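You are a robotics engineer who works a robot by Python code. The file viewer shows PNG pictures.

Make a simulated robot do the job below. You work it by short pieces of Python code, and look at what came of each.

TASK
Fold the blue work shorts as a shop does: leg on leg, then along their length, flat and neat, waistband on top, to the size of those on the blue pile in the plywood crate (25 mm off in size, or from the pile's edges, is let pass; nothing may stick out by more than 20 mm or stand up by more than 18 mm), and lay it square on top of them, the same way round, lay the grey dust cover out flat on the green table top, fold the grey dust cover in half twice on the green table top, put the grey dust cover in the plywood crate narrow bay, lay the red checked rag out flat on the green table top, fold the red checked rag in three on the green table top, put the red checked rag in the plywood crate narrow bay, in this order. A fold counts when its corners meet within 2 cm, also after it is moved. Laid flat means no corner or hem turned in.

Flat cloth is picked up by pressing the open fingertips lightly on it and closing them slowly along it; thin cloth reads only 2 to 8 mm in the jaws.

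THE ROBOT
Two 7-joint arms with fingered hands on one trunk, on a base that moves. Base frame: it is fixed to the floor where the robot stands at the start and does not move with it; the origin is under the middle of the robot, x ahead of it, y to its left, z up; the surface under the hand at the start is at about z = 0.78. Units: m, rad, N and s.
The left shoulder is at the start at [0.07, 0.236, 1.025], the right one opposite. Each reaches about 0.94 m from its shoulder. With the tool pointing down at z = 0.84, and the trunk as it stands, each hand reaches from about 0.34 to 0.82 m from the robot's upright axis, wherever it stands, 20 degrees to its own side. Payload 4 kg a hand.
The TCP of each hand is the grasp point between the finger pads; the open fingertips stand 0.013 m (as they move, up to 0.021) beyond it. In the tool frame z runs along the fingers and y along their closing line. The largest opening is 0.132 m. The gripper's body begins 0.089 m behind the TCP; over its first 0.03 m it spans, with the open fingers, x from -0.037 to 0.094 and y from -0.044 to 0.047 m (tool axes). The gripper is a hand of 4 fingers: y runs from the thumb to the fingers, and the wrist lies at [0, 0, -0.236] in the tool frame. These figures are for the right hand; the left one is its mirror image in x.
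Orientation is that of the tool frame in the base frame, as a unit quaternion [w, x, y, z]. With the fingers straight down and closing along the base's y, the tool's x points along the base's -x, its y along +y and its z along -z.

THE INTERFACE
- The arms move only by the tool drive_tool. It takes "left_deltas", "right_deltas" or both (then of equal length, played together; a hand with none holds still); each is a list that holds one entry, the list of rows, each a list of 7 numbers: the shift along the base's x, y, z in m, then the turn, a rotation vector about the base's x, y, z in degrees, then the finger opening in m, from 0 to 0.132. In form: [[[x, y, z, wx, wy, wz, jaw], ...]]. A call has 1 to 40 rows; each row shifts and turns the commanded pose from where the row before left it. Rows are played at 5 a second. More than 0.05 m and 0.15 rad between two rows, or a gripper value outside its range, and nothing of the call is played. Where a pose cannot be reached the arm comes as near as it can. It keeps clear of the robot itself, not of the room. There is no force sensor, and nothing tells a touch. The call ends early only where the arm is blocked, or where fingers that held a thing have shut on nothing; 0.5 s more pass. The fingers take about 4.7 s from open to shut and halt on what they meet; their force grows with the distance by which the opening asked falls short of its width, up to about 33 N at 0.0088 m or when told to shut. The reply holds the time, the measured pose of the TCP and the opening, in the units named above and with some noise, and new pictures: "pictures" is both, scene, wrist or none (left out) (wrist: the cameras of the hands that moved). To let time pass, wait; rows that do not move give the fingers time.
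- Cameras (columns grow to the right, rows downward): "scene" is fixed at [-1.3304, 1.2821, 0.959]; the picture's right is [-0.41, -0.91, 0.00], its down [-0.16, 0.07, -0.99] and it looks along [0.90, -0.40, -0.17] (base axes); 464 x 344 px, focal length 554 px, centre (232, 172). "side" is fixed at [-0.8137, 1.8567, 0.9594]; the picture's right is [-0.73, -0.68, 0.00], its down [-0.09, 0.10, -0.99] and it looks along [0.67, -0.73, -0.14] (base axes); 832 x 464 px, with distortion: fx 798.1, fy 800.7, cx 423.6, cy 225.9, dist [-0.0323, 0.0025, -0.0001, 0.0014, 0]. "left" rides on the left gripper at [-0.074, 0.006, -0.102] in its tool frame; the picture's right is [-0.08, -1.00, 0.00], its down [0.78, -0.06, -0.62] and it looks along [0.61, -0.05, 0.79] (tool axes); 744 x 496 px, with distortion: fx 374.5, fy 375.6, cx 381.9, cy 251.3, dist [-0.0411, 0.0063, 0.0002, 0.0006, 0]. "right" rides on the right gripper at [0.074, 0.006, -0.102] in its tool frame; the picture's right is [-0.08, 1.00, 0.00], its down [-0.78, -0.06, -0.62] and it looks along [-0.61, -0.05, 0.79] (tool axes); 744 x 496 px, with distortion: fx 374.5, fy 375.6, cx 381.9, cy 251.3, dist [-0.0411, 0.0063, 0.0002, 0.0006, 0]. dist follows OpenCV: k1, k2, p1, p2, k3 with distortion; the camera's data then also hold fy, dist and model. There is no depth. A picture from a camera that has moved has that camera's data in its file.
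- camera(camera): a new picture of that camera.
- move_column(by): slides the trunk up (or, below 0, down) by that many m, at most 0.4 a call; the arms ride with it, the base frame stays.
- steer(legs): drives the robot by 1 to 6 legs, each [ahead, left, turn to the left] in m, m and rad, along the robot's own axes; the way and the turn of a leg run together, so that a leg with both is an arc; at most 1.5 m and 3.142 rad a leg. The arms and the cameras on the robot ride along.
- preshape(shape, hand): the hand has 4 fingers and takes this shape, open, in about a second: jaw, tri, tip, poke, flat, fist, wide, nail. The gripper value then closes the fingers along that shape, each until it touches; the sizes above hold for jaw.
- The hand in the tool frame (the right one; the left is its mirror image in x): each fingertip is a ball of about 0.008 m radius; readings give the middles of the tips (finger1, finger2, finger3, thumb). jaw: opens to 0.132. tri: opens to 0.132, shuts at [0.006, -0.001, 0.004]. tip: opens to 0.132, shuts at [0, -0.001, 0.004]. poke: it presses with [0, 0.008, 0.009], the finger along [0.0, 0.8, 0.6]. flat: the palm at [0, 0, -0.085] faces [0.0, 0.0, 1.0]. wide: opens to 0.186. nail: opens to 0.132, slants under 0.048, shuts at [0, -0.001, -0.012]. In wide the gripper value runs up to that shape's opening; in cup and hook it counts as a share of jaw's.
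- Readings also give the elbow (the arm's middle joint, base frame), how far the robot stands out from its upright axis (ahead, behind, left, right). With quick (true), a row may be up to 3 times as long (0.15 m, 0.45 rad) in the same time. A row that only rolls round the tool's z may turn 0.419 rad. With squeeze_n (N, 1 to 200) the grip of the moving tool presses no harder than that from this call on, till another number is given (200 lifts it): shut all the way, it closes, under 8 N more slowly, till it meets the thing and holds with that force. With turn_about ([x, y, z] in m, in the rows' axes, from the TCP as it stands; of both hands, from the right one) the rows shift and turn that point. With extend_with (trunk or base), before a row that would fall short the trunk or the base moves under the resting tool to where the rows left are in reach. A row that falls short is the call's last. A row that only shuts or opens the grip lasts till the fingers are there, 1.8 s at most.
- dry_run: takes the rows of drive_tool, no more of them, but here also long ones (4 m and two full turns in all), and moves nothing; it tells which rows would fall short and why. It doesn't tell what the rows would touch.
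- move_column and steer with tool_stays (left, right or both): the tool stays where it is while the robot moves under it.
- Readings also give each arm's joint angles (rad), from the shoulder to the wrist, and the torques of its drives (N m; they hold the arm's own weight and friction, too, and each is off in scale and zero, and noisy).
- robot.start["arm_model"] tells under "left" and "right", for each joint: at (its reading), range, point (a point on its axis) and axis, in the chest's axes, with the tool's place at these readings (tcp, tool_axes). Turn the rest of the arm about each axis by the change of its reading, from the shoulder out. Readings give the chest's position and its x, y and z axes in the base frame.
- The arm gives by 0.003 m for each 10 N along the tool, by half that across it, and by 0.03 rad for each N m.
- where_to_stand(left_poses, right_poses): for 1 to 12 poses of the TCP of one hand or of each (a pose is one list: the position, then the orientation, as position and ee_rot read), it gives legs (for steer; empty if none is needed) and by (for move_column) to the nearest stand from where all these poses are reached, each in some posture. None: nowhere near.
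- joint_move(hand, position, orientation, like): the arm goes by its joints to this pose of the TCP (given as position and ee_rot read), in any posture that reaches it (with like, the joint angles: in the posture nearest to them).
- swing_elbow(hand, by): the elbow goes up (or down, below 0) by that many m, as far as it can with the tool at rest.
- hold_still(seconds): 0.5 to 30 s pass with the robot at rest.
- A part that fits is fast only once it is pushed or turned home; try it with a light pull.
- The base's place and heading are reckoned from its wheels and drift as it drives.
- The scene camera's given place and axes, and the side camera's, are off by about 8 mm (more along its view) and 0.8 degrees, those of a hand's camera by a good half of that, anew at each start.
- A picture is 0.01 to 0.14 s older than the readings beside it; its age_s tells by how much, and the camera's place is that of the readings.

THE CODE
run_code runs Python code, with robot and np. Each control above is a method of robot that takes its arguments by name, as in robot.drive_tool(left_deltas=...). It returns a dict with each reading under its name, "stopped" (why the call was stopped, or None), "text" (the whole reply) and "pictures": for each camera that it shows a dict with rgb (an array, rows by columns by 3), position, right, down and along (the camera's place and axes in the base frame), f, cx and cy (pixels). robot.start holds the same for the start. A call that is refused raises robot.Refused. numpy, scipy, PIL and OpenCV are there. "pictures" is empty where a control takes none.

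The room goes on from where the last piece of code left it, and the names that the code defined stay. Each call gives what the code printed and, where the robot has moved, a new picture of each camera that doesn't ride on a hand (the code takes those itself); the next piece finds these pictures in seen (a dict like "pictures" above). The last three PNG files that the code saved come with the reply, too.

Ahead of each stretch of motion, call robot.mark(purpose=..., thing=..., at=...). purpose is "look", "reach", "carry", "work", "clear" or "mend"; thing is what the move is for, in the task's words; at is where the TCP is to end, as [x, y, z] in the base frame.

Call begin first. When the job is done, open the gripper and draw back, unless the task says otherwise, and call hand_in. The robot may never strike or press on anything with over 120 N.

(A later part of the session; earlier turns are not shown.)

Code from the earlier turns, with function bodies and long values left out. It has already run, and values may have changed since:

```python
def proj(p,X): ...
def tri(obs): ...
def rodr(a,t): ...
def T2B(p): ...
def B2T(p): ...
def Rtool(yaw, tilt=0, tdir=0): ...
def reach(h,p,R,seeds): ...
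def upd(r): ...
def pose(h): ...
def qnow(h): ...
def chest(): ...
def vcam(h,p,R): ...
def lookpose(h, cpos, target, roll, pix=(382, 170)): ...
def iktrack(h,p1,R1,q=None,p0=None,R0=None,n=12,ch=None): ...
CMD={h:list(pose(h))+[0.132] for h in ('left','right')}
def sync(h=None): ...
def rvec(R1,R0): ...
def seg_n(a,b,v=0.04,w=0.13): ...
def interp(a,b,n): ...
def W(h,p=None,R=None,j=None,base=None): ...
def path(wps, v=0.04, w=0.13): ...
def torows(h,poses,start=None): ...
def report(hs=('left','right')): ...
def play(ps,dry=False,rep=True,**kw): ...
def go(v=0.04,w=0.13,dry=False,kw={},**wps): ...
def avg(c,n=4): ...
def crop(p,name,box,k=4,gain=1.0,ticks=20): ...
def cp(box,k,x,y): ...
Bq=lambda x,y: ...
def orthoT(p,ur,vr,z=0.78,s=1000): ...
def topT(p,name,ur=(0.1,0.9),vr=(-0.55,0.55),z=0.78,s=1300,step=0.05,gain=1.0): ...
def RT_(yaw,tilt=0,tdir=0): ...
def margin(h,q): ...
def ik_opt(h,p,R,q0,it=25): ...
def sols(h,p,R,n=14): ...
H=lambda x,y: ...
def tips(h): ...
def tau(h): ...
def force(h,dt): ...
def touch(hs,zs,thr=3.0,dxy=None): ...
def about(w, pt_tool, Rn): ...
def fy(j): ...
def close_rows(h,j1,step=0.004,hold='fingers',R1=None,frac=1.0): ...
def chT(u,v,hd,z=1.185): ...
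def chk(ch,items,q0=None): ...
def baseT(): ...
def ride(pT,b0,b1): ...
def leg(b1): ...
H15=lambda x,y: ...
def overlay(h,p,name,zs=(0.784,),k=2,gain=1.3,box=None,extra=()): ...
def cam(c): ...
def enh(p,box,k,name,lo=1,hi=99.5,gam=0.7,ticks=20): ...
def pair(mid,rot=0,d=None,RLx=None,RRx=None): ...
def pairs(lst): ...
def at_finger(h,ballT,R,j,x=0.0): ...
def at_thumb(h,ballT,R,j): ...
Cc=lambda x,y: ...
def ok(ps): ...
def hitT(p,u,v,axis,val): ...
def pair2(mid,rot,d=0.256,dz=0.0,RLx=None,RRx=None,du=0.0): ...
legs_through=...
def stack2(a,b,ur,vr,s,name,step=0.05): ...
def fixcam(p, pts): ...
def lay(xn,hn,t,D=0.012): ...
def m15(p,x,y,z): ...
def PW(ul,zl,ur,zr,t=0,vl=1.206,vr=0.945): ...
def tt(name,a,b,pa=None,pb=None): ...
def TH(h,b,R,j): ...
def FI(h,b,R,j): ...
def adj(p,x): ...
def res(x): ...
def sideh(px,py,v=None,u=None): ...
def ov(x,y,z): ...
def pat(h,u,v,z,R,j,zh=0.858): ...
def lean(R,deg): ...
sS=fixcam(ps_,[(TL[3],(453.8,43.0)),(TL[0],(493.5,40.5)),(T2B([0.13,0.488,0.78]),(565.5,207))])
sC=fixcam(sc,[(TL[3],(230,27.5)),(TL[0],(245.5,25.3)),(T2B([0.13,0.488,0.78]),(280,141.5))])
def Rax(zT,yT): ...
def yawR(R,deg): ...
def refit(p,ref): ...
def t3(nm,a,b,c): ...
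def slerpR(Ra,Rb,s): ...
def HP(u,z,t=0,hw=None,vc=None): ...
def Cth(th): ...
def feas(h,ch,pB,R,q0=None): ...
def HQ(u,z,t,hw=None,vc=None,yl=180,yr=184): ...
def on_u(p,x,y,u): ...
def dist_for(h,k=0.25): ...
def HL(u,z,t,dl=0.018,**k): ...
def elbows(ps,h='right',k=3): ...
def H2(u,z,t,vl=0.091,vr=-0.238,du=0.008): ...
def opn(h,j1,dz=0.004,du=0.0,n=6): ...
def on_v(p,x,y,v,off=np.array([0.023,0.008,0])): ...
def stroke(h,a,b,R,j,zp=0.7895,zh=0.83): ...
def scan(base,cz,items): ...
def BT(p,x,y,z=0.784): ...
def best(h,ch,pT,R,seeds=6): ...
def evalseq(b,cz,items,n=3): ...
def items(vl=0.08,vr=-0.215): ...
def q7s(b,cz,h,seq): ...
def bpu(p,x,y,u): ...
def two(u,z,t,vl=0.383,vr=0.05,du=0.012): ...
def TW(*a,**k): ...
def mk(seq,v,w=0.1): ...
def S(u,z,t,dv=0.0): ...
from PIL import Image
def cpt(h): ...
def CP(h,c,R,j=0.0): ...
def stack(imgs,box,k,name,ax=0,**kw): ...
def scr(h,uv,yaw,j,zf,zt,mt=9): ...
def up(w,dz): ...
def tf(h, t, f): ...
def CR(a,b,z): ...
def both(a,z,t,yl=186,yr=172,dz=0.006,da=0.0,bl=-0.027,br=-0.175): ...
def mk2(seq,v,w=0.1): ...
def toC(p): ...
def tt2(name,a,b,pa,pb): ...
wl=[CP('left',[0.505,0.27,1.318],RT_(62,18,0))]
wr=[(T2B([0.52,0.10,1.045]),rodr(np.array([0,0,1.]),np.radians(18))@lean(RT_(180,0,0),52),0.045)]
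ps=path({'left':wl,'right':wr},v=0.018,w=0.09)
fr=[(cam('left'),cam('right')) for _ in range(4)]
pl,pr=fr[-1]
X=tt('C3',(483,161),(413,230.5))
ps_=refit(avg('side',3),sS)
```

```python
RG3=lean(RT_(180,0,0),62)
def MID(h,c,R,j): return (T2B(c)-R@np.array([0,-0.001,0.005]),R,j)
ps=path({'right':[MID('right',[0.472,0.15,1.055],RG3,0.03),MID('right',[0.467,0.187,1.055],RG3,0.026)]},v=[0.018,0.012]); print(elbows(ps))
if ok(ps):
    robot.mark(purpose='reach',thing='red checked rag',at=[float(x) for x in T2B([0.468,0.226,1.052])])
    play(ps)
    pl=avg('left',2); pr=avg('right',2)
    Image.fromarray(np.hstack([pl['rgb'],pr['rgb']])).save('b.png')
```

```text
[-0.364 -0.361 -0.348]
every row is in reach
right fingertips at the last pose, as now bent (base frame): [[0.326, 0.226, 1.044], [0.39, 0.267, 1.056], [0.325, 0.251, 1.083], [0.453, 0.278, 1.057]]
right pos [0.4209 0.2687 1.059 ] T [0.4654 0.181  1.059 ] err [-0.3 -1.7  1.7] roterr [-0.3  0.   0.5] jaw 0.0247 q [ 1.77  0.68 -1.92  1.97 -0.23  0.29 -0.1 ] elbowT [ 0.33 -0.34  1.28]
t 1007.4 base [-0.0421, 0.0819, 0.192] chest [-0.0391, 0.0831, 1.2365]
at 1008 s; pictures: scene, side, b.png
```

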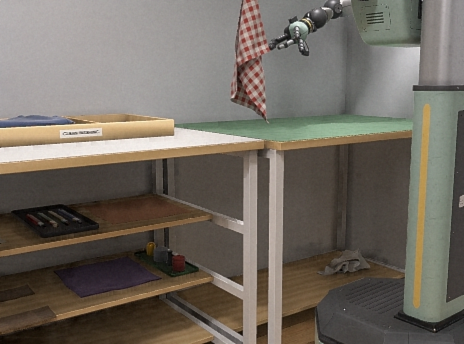

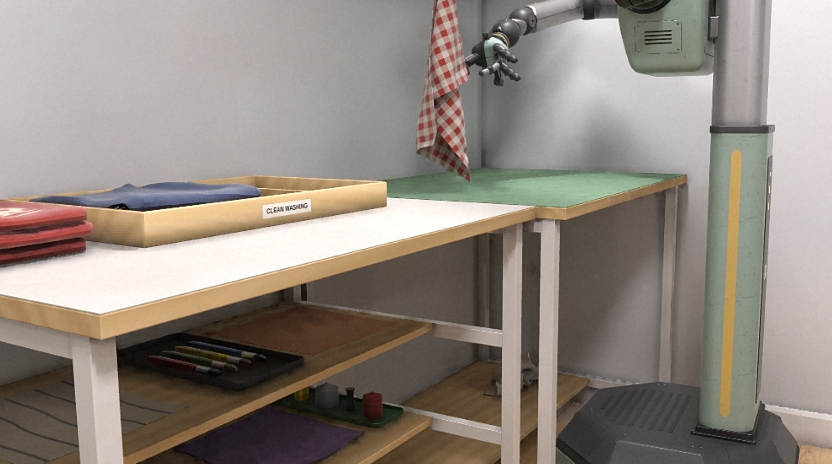

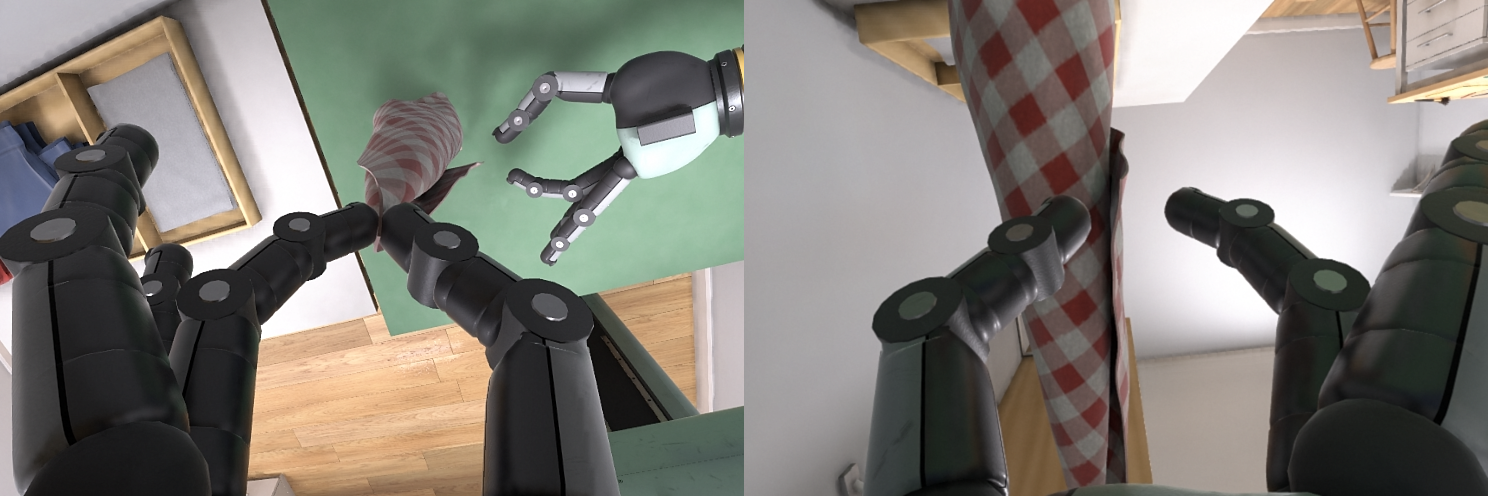

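```python
enh(pr,(330,100,440,300),5,'a.png',gam=0.7,ticks=10); enh(pl,(420,110,540,210),8,'b.png',gam=0.8,ticks=10)
X=tt('C3',(484,162),(385,165))
print([np.round(proj(pl,x),1) for x in tips('right')],[np.round(B2T(x),3) for x in tips('right')])
```

```text
C3 [0.463 0.208 1.039] [array([-0.2, -0.5]), array([1.2, 0.2])]
[array([555.6, 233.2]), array([515. , 173.3]), array([547.2, 255.3]), array([503.1, 131.2])] [array([0.365, 0.16 , 1.043]), array([0.445, 0.185, 1.057]), array([0.364, 0.181, 1.085]), array([0.487, 0.185, 1.058])]
at 1008 s; pictures: a.png, b.png
```

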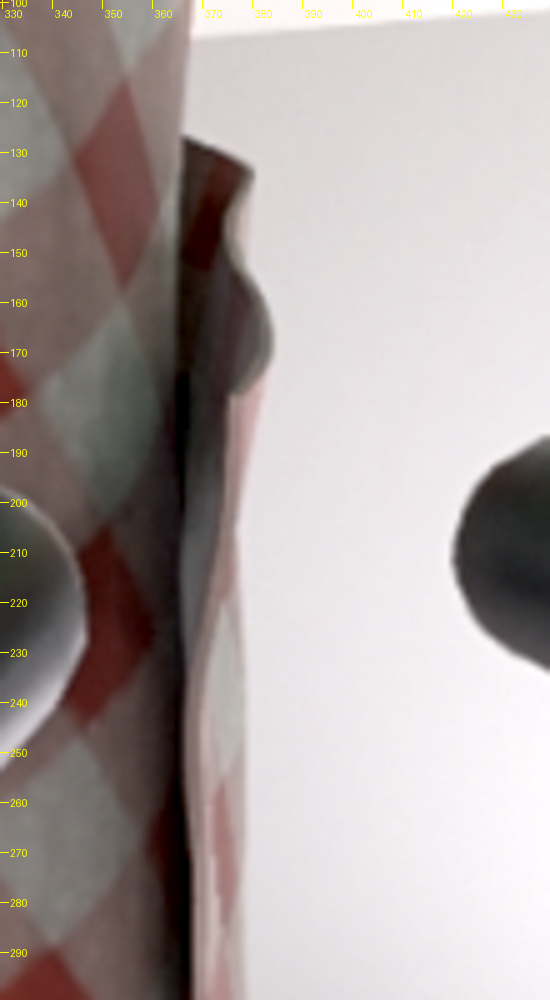

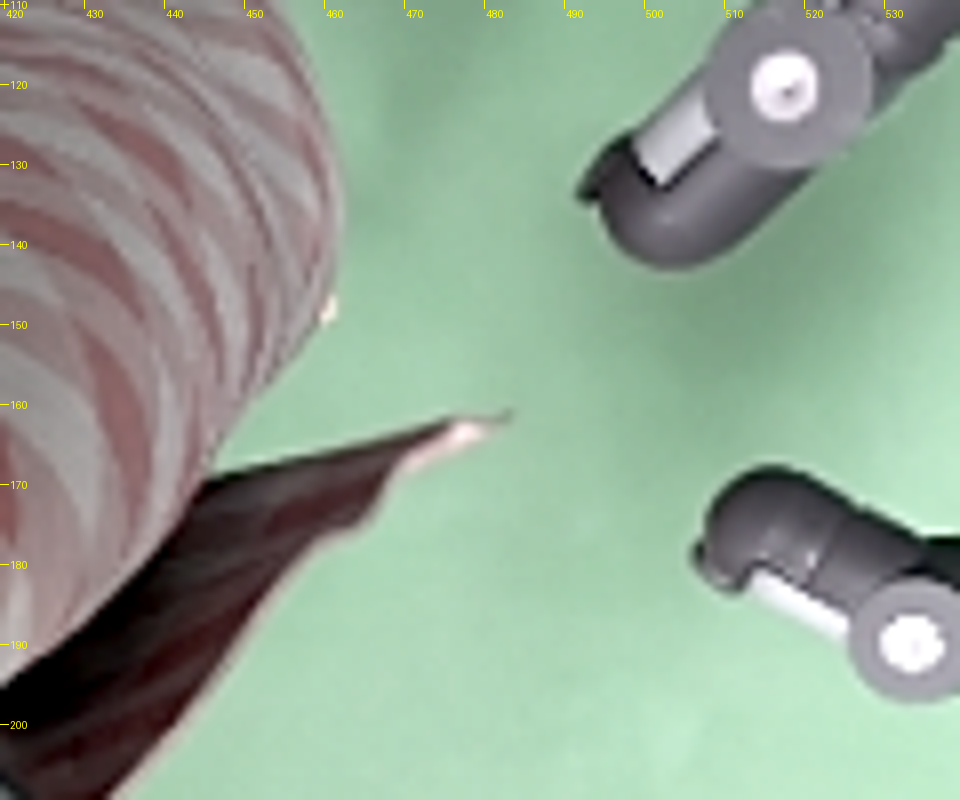

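```python
wr=path({'right':[MID('right',[0.466,0.2275,1.050],RG3,0.024)]},v=0.009)['right']
wr+=[MID('right',[0.466,0.2275,1.050],RG3,j) for j in (0.019,0.014,0.009,0.004,0,0,0)]
play({'right':wr})
pl=avg('left',2); pr=avg('right',2); ps_=refit(avg('side',3),sS)
Image.fromarray(np.hstack([pl['rgb'],pr['rgb']])).save('b.png'); enh(pr,(300,130,470,300),5,'a.png',gam=0.7); enh(pl,(410,110,530,210),8,'c.png',gam=0.8,ticks=10)
```

```text
right pos [0.4119 0.3081 1.0539] T [0.4643 0.2214 1.0539] err [-0.4 -1.8  1.6] roterr [-0.3 -0.   0.5] jaw 0.0041 q [ 1.75  0.56 -1.92  1.93 -0.21  0.23 -0.06] elbowT [ 0.35 -0.31  1.28]
t 1012.2 base [-0.0421, 0.0819, 0.192] chest [-0.0392, 0.0835, 1.2358]
at 1013 s; pictures: scene, side, b.png, a.png, c.png
```

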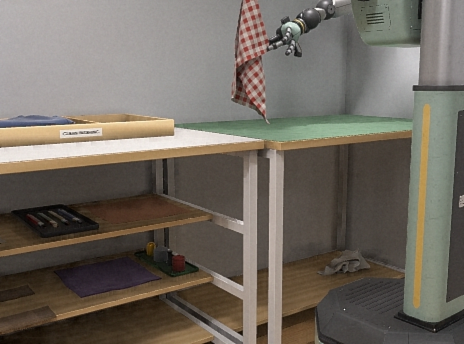

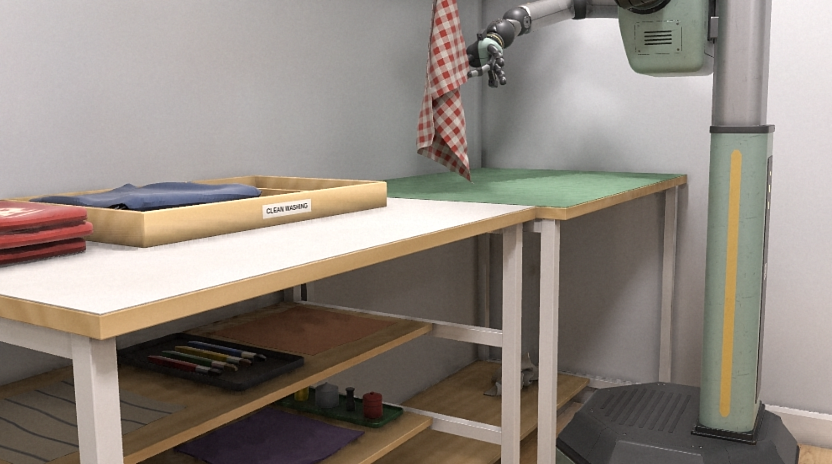

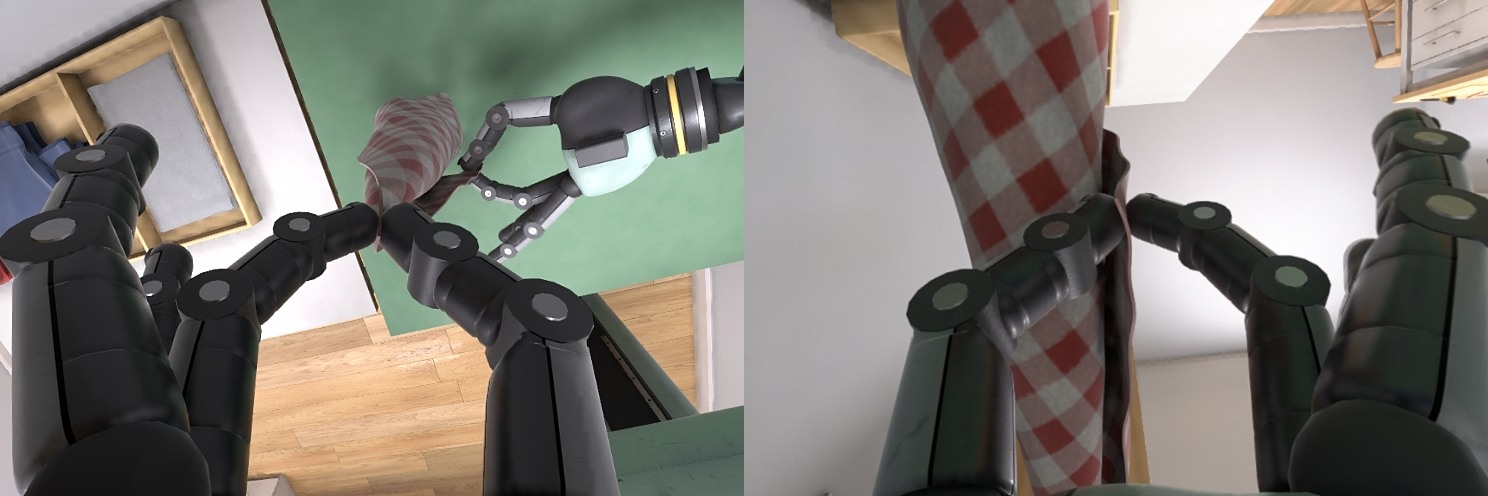

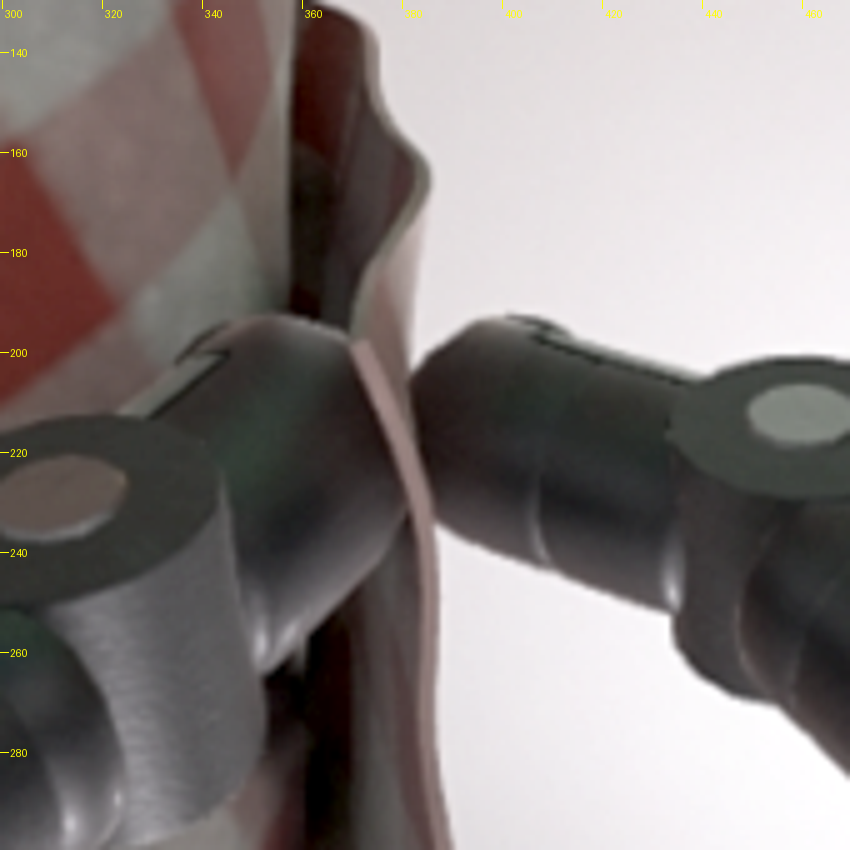

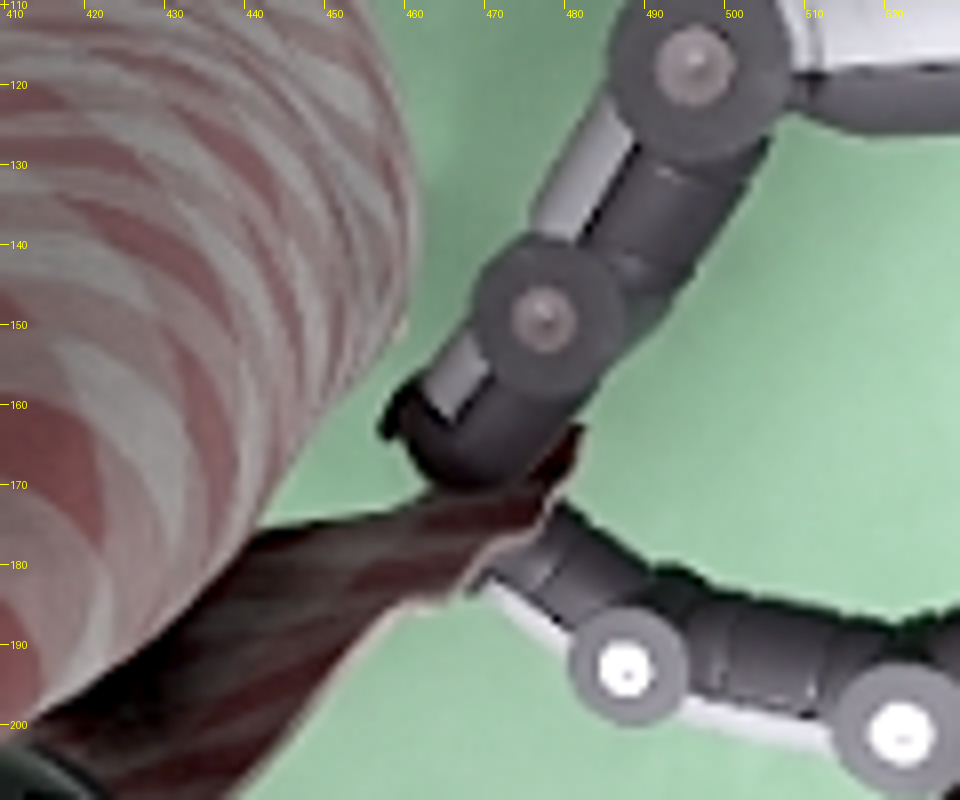

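```python
OFF={h:cpt(h) for h in CMD}; print(OFF)
def RLr(t,l=18): return lean(RT_(180,t,0),-l)
def RRr(t,l=0): return lean(RT_(180,t,0),l)
wl=[CP('left',[0.49,0.265,1.30],RT_(120,18,-10)),CP('left',[0.475,0.245,1.265],RLr(20))]
wr=[CP('right',[0.47,0.09,1.14],RRr(8,35)),CP('right',[0.475,-0.021,1.265],RRr(20))]
ps=path({'left':wl,'right':wr},v=0.02,w=0.11); print(len(ps['left']),elbows(ps))
d=[np.linalg.norm((a[0]+a[1]@OFF['left'])-(b[0]+b[1]@OFF['right'])) for a,b in zip(ps['left'],ps['right'])]; print(np.round(d,3))
if ok(ps):
    robot.mark(purpose='work',thing='red checked rag',at=[float(x) for x in ps['left'][-1][0]])
    play(ps); upd(robot.hold_still(seconds=0.8))
    pl=avg('left',2); pr=avg('right',2); ps_=refit(avg('side',3),sS); pc_=refit(avg('scene',3),sC)
    Image.fromarray(np.hstack([pl['rgb'],pr['rgb']])).save('b.png'); enh(pc_,(220,0,350,135),7,'a.png',gam=0.9)
```

```text
{'left': array([ 0.0006, -0.0019,  0.003 ]), 'right': array([-0.0001, -0.0022,  0.0034])}
21 [-0.333 -0.344 -0.349 -0.338 -0.317 -0.29  -0.259 -0.259]
[0.265 0.257 0.251 0.246 0.241 0.238 0.236 0.236 0.236 0.238 0.235 0.233 0.232 0.232 0.233 0.236 0.24  0.245 0.251 0.258 0.266]
every row is in reach
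left fingertips at the last pose, as now bent (base frame): [[0.343, 0.33, 1.233], [0.412, 0.329, 1.262], [0.352, 0.287, 1.246], [0.426, 0.334, 1.269]]
right fingertips at the last pose, as now bent (base frame): [[0.396, 0.03, 1.24], [0.462, 0.068, 1.264], [0.384, 0.075, 1.24], [0.477, 0.071, 1.27]]
left pos [0.4161 0.3318 1.2684] T [0.473  0.2438 1.2684] err [ 1.3 -2.1  1.5] roterr [-0.1 -0.2 -0.1] jaw 0.0038 q [ 2.61  0.8  -1.89  1.97 -1.25  0.6  -0.2 ] elbowT [0.19 0.55 1.46]
right pos [0.4664 0.0685 1.2693] T [ 0.4708 -0.0242  1.2693] err [-0.4 -3.2  1.9] roterr [-0.7  0.5  0. ] jaw 0.0036 q [ 2.75  0.41 -2.05  1.86 -1.26  0.69 -0.2 ] elbowT [ 0.18 -0.26  1.54]
t 1018.0 base [-0.0422, 0.0819, 0.192] chest [-0.04, 0.0836, 1.2365]
at 1019 s; pictures: scene, side, b.png, a.png
```

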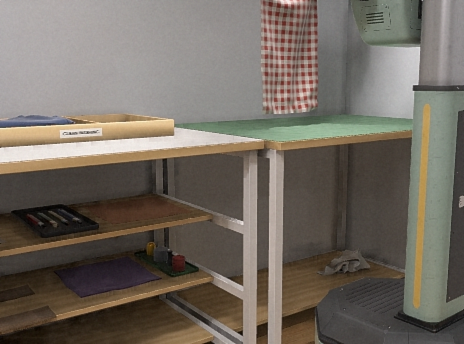

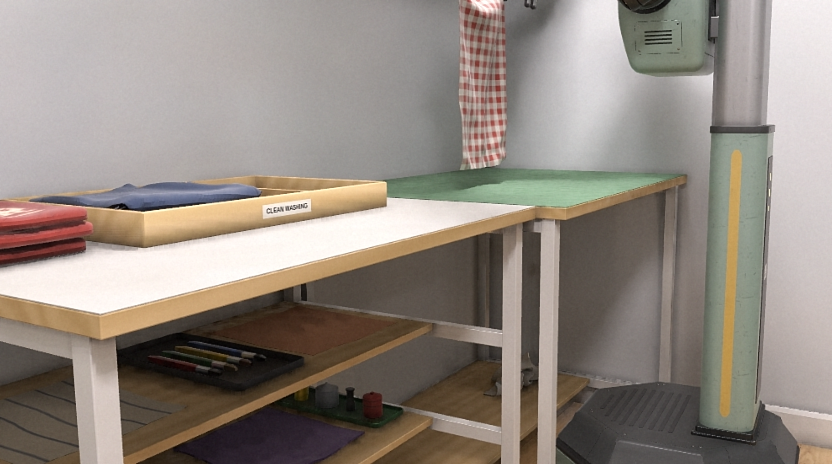

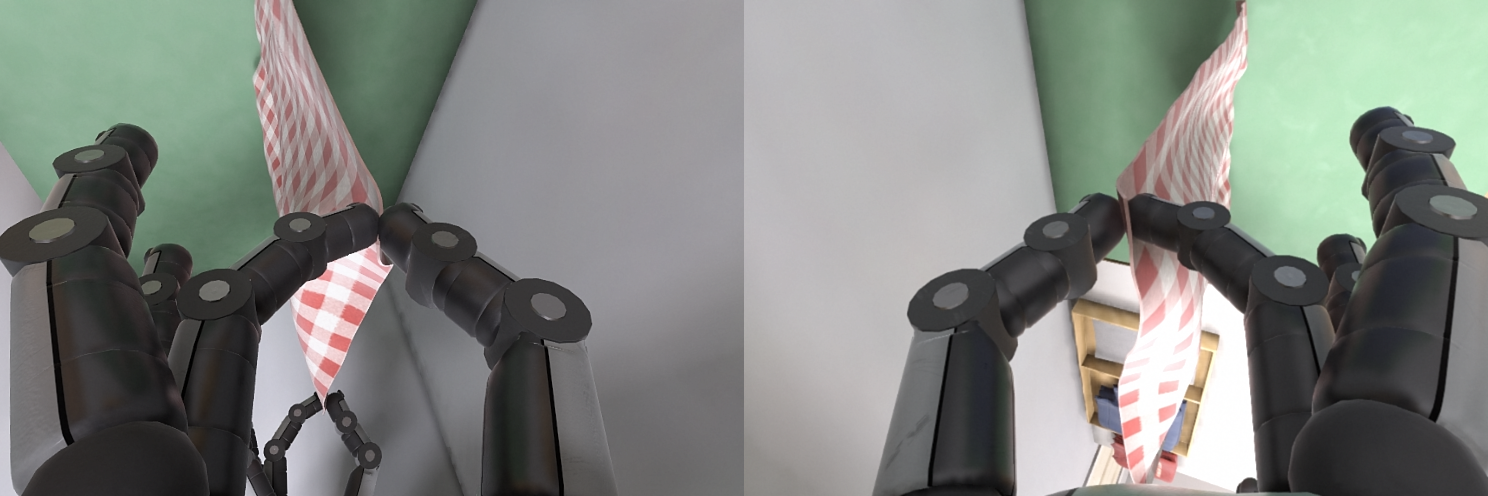

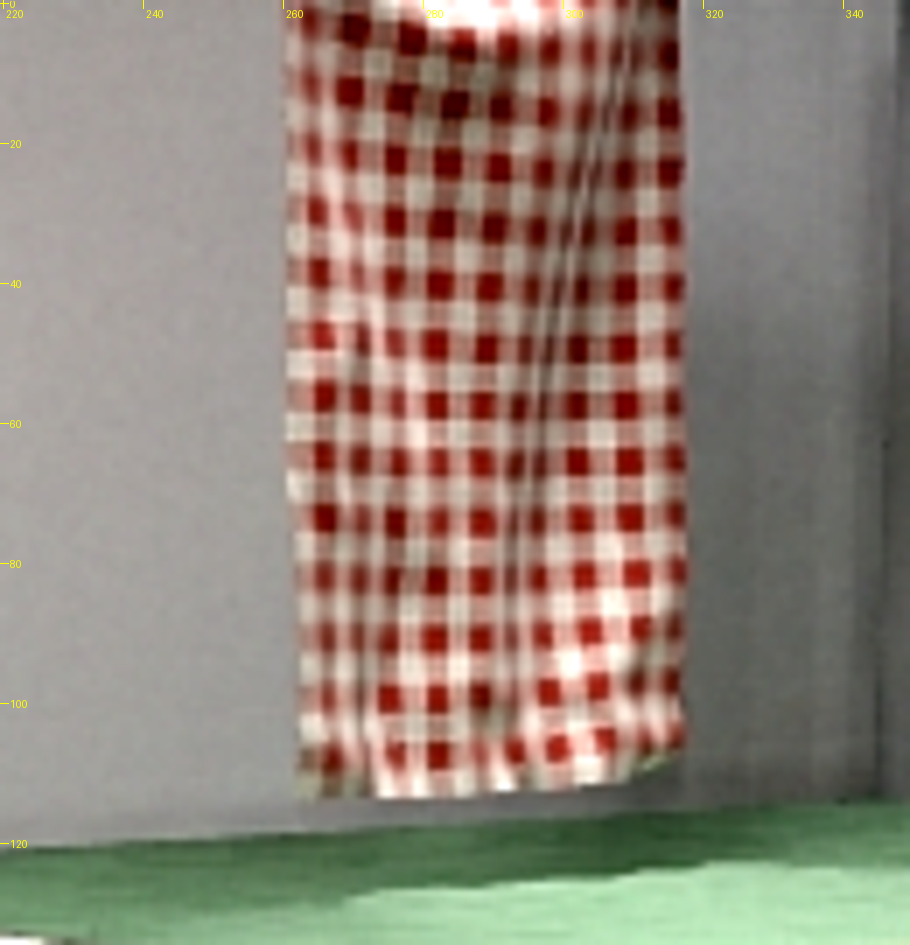

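```python
robot.mark(purpose='carry',thing='red checked rag',at=[float(x) for x in T2B([0.55,0.245,0.80])])
r=upd(robot.steer(legs=legs_through([(-0.425,0.10,-2.5)]))); print(r['stopped']); sync()
for h in CMD: CMD[h][2]=0.0
report(); print(baseT())
upd(robot.hold_still(seconds=1.0))
pl=avg('left',2); pr=avg('right',2); ps_=refit(avg('side',3),sS); pc_=refit(avg('scene',3),sC)
Image.fromarray(np.hstack([pl['rgb'],pr['rgb']])).save('b.png')
```

```text
None
left pos [0.0352 0.2442 1.2688] T [0.0824 0.2326 1.2688] err [0. 0. 0.] roterr [0. 0. 0.] jaw 0.0038 q [ 2.61  0.8  -1.88  1.97 -1.25  0.6  -0.2 ] elbowT [-0.19  0.55  1.46]
right pos [ 0.0748 -0.0206  1.2697] T [ 0.0693 -0.0349  1.2697] err [0. 0. 0.] roterr [0. 0. 0.] jaw 0.0036 q [ 2.75  0.41 -2.05  1.86 -1.26  0.69 -0.2 ] elbowT [-0.23 -0.26  1.54]
t 1022.0 base [-0.4304, 0.0136, 0.148] chest [-0.4304, 0.0156, 1.2364]
(np.float64(-0.41899978918827896), np.float64(0.09963280915530678), np.float64(-2.46976059877864))
at 1024 s; pictures: scene, side, b.png
```

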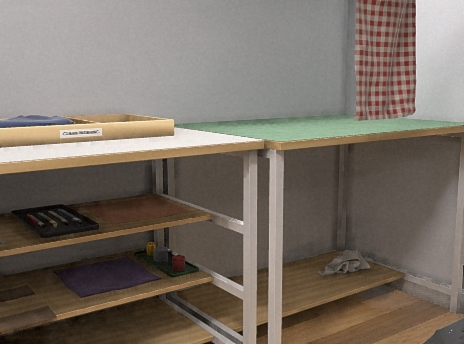

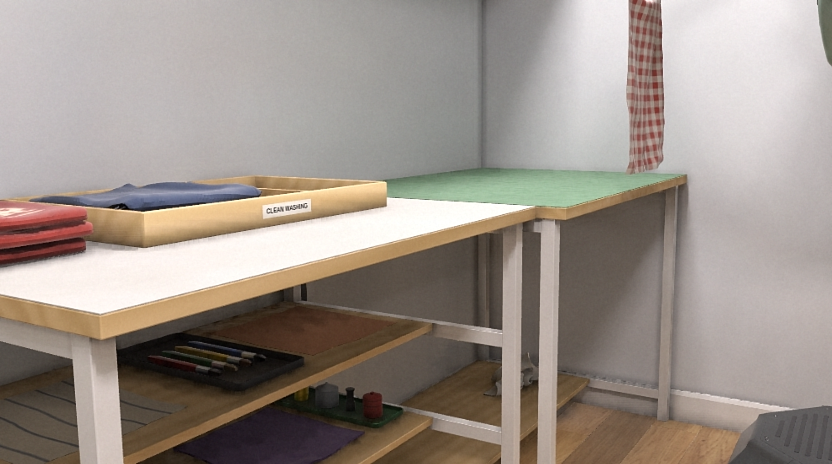

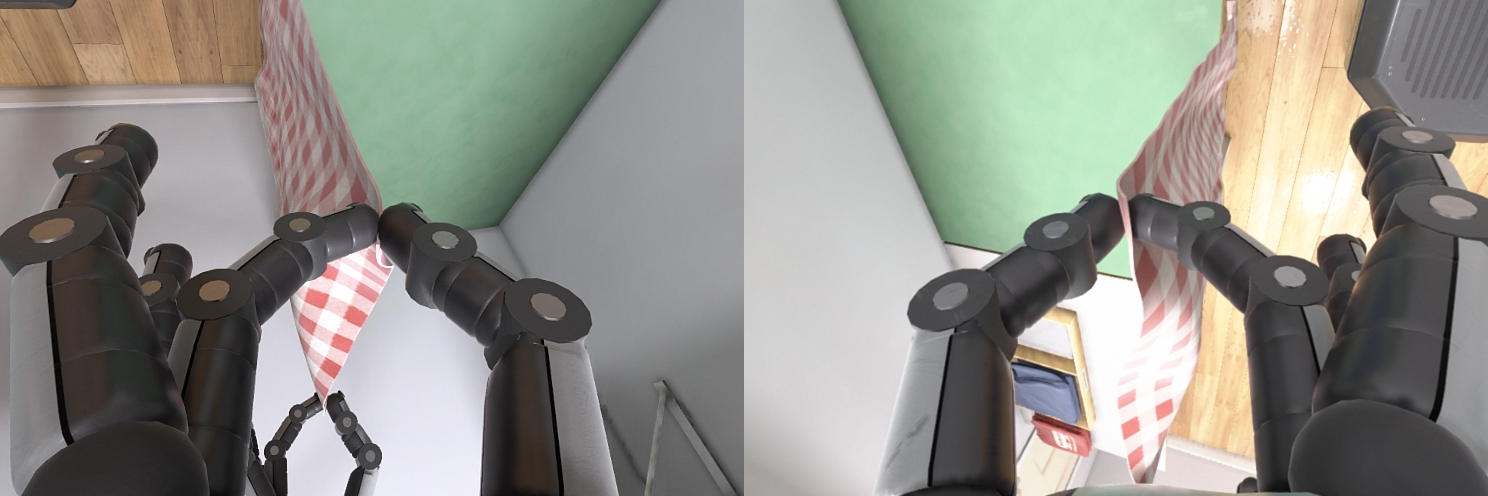

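```python
print('front',BT(pr,479,10,0.78),'back',BT(pr,95,0,0.78),BT(pr,200,238,0.78),BT(pl,660,0,0.78),BT(pl,499,226,0.78),'left',BT(pr,380,277,0.78),BT(pr,203,242,0.78))
enh(ps_,(600,120,700,215),9,'a.png',gam=0.9,ticks=10); enh(pc_,(340,80,440,145),9,'c.png',gam=0.9,ticks=10)
for n,a,b in [('hemL',(627,174),(357,121)),('hemR',(662,165),(414,114))]:
    X,e=tri([(ps_,*a),(pc_,*b)]); print(n,np.round(B2T(X),3),e)
```

```text
front [ 0.104 -0.053  0.78 ] back [ 0.796 -0.136  0.78 ] [0.813 0.402 0.78 ] [0.804 0.111 0.78 ] [ 0.762 -0.568  0.78 ] left [0.305 0.447 0.78 ] [0.809 0.415 0.78 ]
hemL [0.086 0.213 0.822] [array([0. , 0.7]), array([-0. , -0.5])]
hemR [ 0.076 -0.054  0.829] [array([-0. , -0.3]), array([-0. ,  0.2])]
at 1024 s; pictures: a.png, c.png
```

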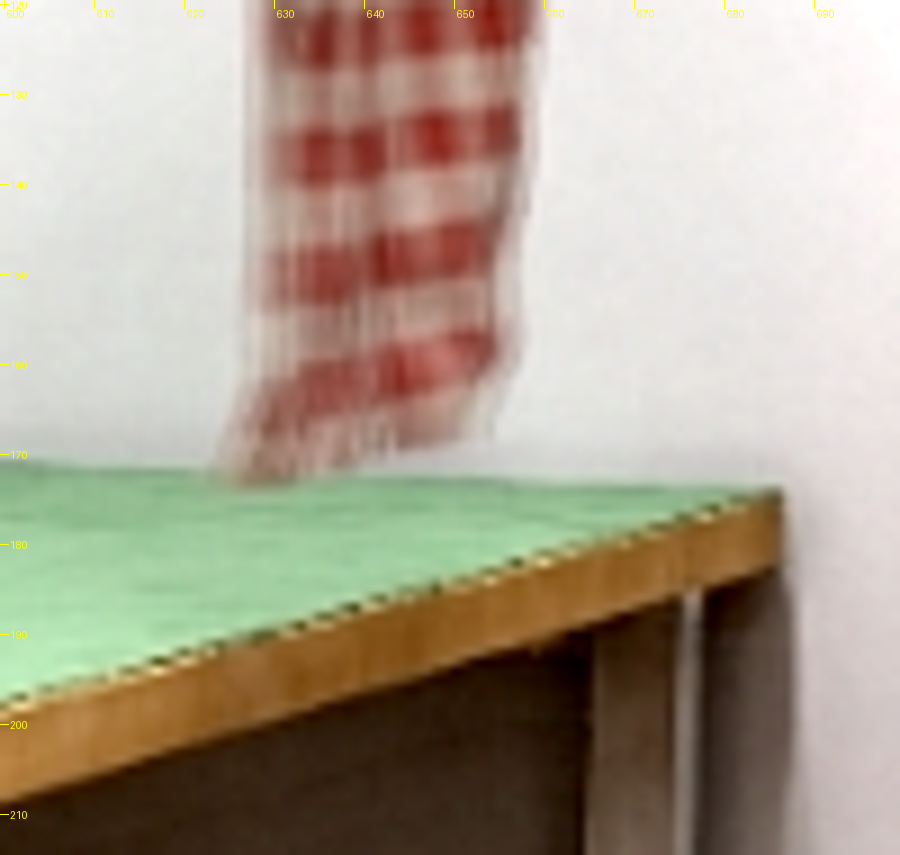

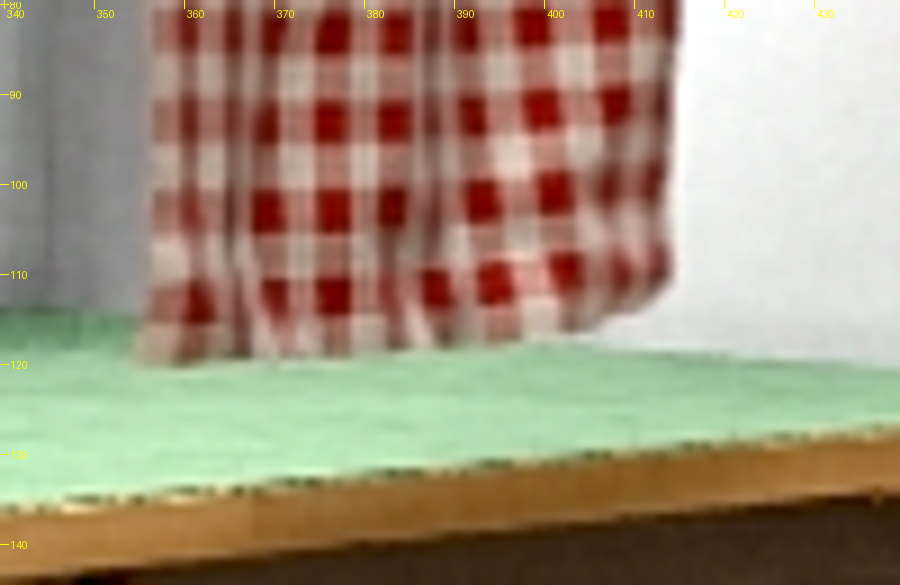

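```python
GA=np.radians(-3.2); G0=np.array([0.104,-0.053])
def GR(a,b,z): return [G0[0]+a*np.cos(GA)-b*np.sin(GA),G0[1]+a*np.sin(GA)+b*np.cos(GA),z]
def toG(p):
    d=np.array(p[:2])-G0; return np.round([d[0]*np.cos(GA)+d[1]*np.sin(GA),-d[0]*np.sin(GA)+d[1]*np.cos(GA),p[2]],3)
def RG_(yaw,t,l=0):
    return rodr(np.array([0,0,1.]),GA)@lean(RT_(yaw,abs(t),0 if t>=0 else 180),l)
BL,BR=0.284,0.0145
def bg(a,z,t,ll=-15,lr=0,yl=180,yr=180,da=0.0,bl=None,br=None):
    return CP('left',GR(a,BL if bl is None else bl,z),RG_(yl,t,ll)),CP('right',GR(a+da,BR if br is None else br,z),RG_(yr,t,lr))
ps=mk2([bg(-0.06,1.24,20),bg(-0.06,1.15,18),bg(0.06,1.14,16),bg(0.15,1.095,14),bg(0.205,1.035,12)],[0.012,0.016,0.02,0.02,0.018])
print(len(ps['left']),elbows(ps))
if ok(ps):
    play(ps)
    ps_=refit(avg('side',3),sS); pc_=refit(avg('scene',3),sC); enh(ps_,(510,70,700,240),5,'a.png',gam=0.9,ticks=10)
```

```text
28 [-0.272 -0.282 -0.286 -0.276 -0.258 -0.238 -0.216 -0.191 -0.164 -0.151]
every row is in reach
left fingertips at the last pose, as now bent (base frame): [[0.197, 0.286, 1.012], [0.27, 0.277, 1.032], [0.204, 0.242, 1.023], [0.284, 0.281, 1.037]]
right fingertips at the last pose, as now bent (base frame): [[0.241, -0.022, 1.017], [0.307, 0.011, 1.033], [0.235, 0.024, 1.018], [0.322, 0.013, 1.036]]
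left pos [0.2753 0.2796 1.0357] T [0.3247 0.2202 1.0357] err [ 2.6  0.3 -1.6] roterr [ 0.2 -0.1 -0.1] jaw 0.0038 q [ 1.99  0.33 -2.2   1.06 -0.95  0.61 -0.66] elbowT [-0.02  0.41  1.36]
right pos [0.3132 0.0107 1.0363] T [ 0.3092 -0.0509  1.0363] err [ 2.7 -0.4 -1.6] roterr [ 0.  -0.3  0.2] jaw 0.0036 q [ 2.    0.08 -2.25  0.94 -1.13  0.55 -0.65] elbowT [-0.04 -0.16  1.36]
t 1032.4 base [-0.4305, 0.0136, 0.148] chest [-0.4265, 0.0162, 1.2364]
at 1033 s; pictures: scene, side, a.png
```

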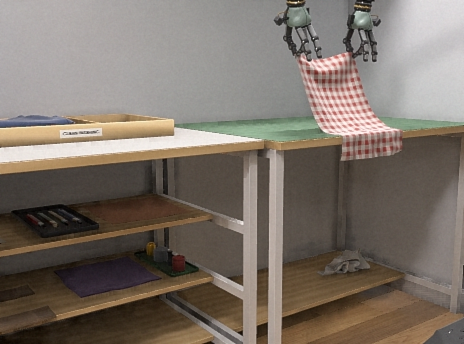

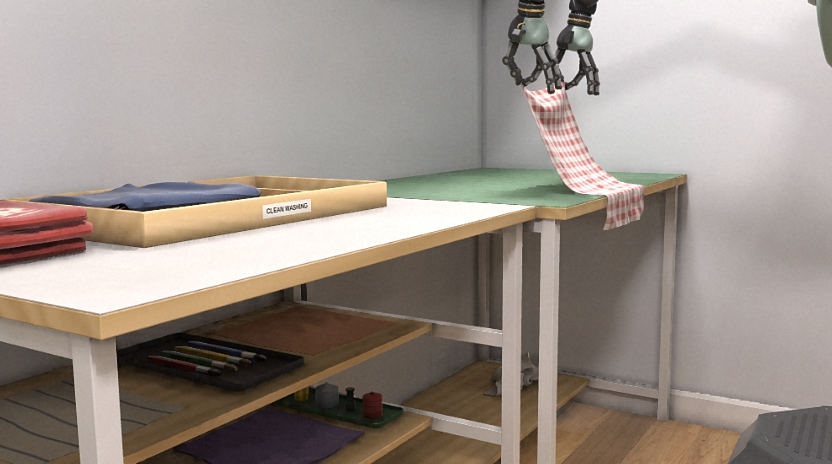

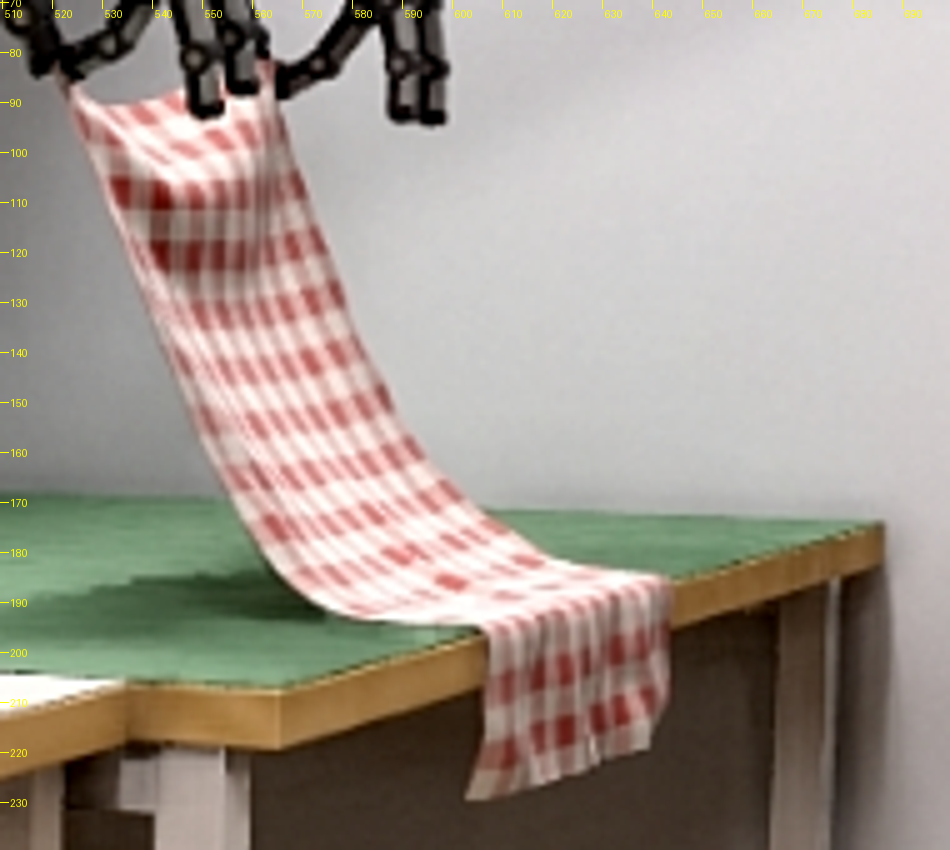

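```python
r=upd(robot.steer(legs=legs_through([(-0.135,0.09,-3)]),tool_stays='both')); print(r['stopped']); sync()
for h in CMD: CMD[h][2]=0.0
ps=mk2([bg(0.285,0.945,10,ll=-12),bg(0.34,0.875,8,ll=-8),bg(0.385,0.83,7,ll=-5),bg(0.405,0.82,6,ll=-4)],[0.02,0.016,0.012,0.007])
print(len(ps['left']),elbows(ps))
if ok(ps):
    play(ps)
    pl=avg('left',2); pr=avg('right',2); Image.fromarray(np.hstack([pl['rgb'],pr['rgb']])).save('b.png')
    ps_=refit(avg('side',3),sS); pc_=refit(avg('scene',3),sC); enh(ps_,(440,140,670,230),5,'a.png',gam=0.9,ticks=10)
```

```text
None
22 [-0.295 -0.284 -0.276 -0.264 -0.252 -0.237 -0.223 -0.217]
every row is in reach
left fingertips at the last pose, as now bent (base frame): [[0.391, 0.318, 0.811], [0.465, 0.306, 0.82], [0.397, 0.273, 0.813], [0.479, 0.308, 0.823]]
right fingertips at the last pose, as now bent (base frame): [[0.435, 0.007, 0.812], [0.503, 0.039, 0.82], [0.429, 0.052, 0.813], [0.518, 0.042, 0.822]]
left pos [0.471  0.3069 0.8228] T [0.522  0.2087 0.8228] err [-0.  -0.2  0.1] roterr [-0.1 -0.1  0.1] jaw 0.004 q [ 1.7   0.35 -2.19  1.28 -0.92  0.22 -0.57] elbowT [0.28 0.39 1.26]
right pos [0.5088 0.0401 0.8236] T [ 0.5068 -0.0604  0.8236] err [0.  0.8 0.4] roterr [ 0.2 -0.2 -0.1] jaw 0.0036 q [ 1.7   0.19 -2.21  1.21 -0.97  0.23 -0.49] elbowT [ 0.26 -0.21  1.26]
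t 1044.5 base [-0.1521, 0.0589, 0.14] chest [-0.1468, 0.0603, 1.2351]
at 1045 s; pictures: scene, side, b.png, a.png
```

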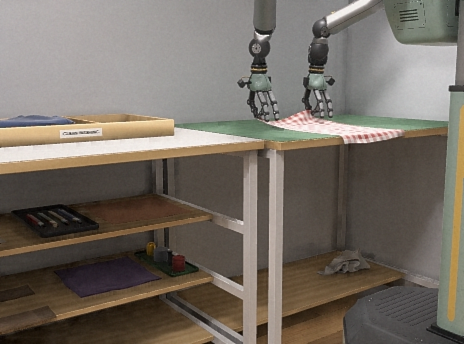

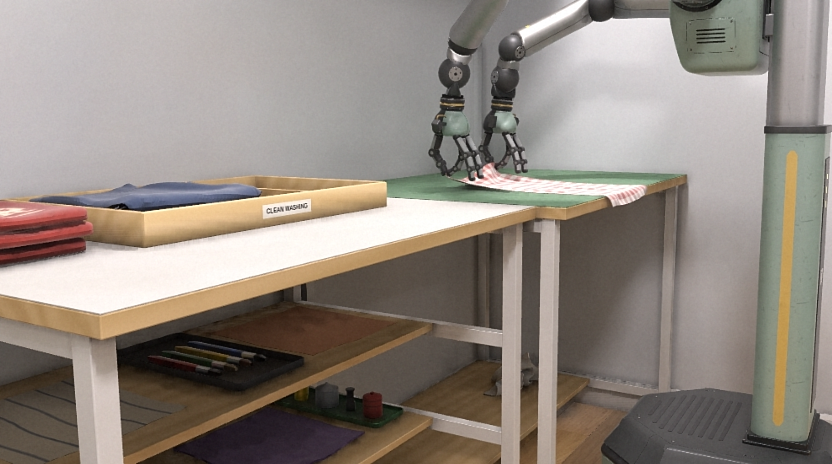

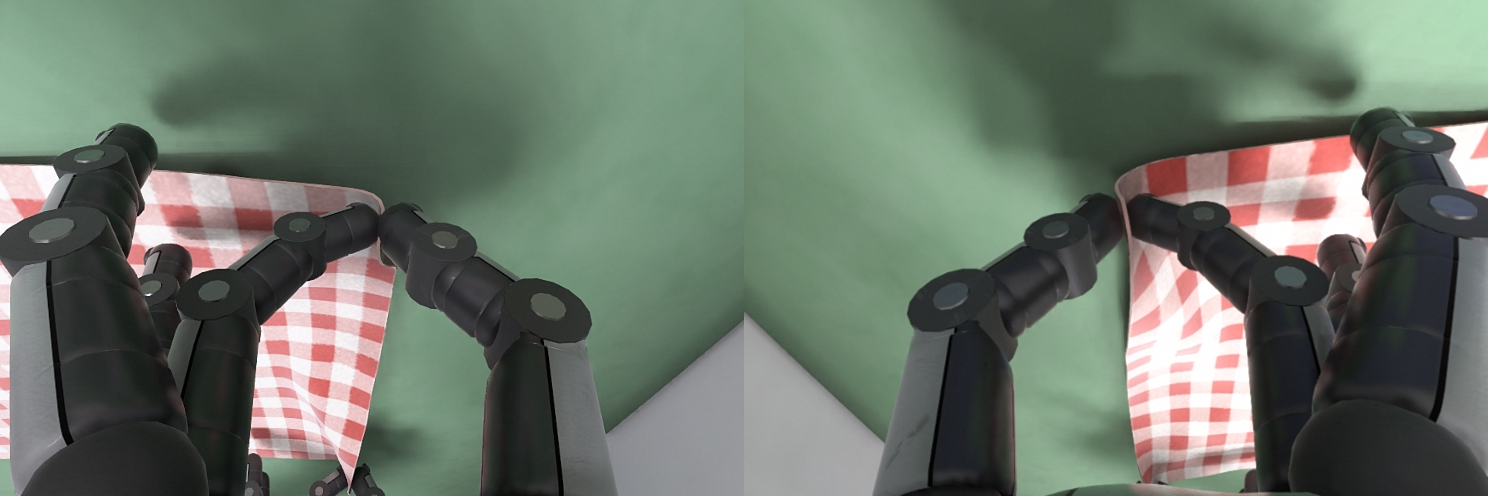

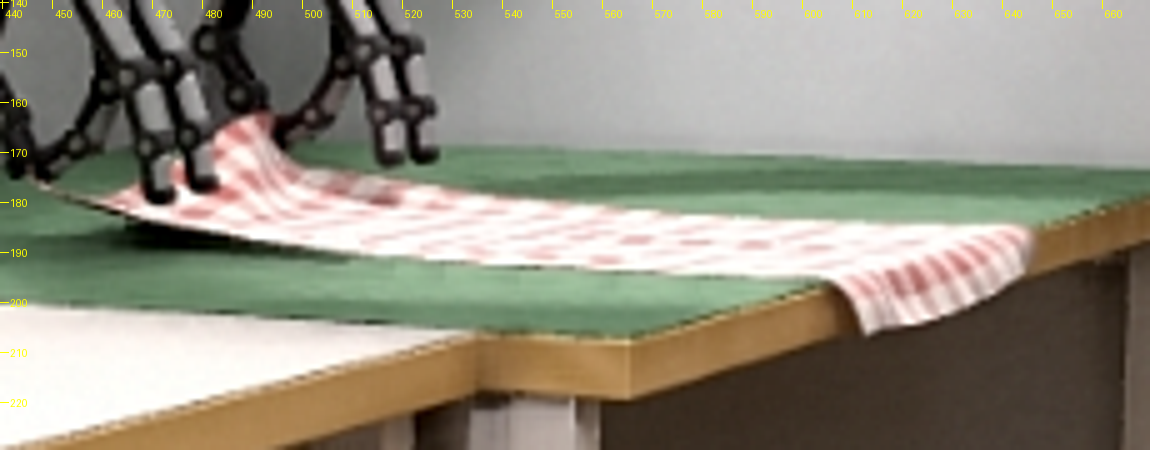

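```python
import inspect,time
report()
```

```text
left pos [0.471  0.3069 0.8228] T [0.522  0.2087 0.8228] err [-0.  -0.2  0.1] roterr [-0.1 -0.1  0.1] jaw 0.004 q [ 1.7   0.35 -2.19  1.28 -0.92  0.22 -0.57] elbowT [0.28 0.39 1.26]
right pos [0.5088 0.0401 0.8236] T [ 0.5068 -0.0604  0.8236] err [0.  0.8 0.4] roterr [ 0.2 -0.2 -0.1] jaw 0.0036 q [ 1.7   0.19 -2.21  1.21 -0.97  0.23 -0.49] elbowT [ 0.26 -0.21  1.26]
t 1044.5 base [-0.1521, 0.0589, 0.14] chest [-0.1468, 0.0603, 1.2351]
at 1045 s; pictures: none, as the robot has not moved
```

```python
ps_=refit(avg('side',4),sS); pc_=refit(avg('scene',4),sC)
pl=avg('left',2); pr=avg('right',2)
Image.fromarray(np.concatenate([pl['rgb'],pr['rgb']],1)).save('a.png')
for nm,p in (('side',ps_),('scene',pc_)):
    print(nm,[np.round(proj(p,T2B(GR(a,b,0.78))),0) for a,b in ((0,0),(0,0.3),(0.42,0),(0.42,0.3))])
Image.fromarray(ps_['rgb']).save('b.png')
Image.fromarray(pc_['rgb']).resize((928,688)).save('c.png')
print(baseT())
```

```text
side [array([650., 184.]), array([607., 194.]), array([504., 178.]), array([448., 187.])]
scene [array([406., 128.]), array([341., 134.]), array([322., 121.]), array([261., 125.])]
(np.float64(-0.13213867937681897), np.float64(0.08789595788516237), np.float64(-3.3911032587032075))
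at 1045 s; pictures: a.png, b.png, c.png
```

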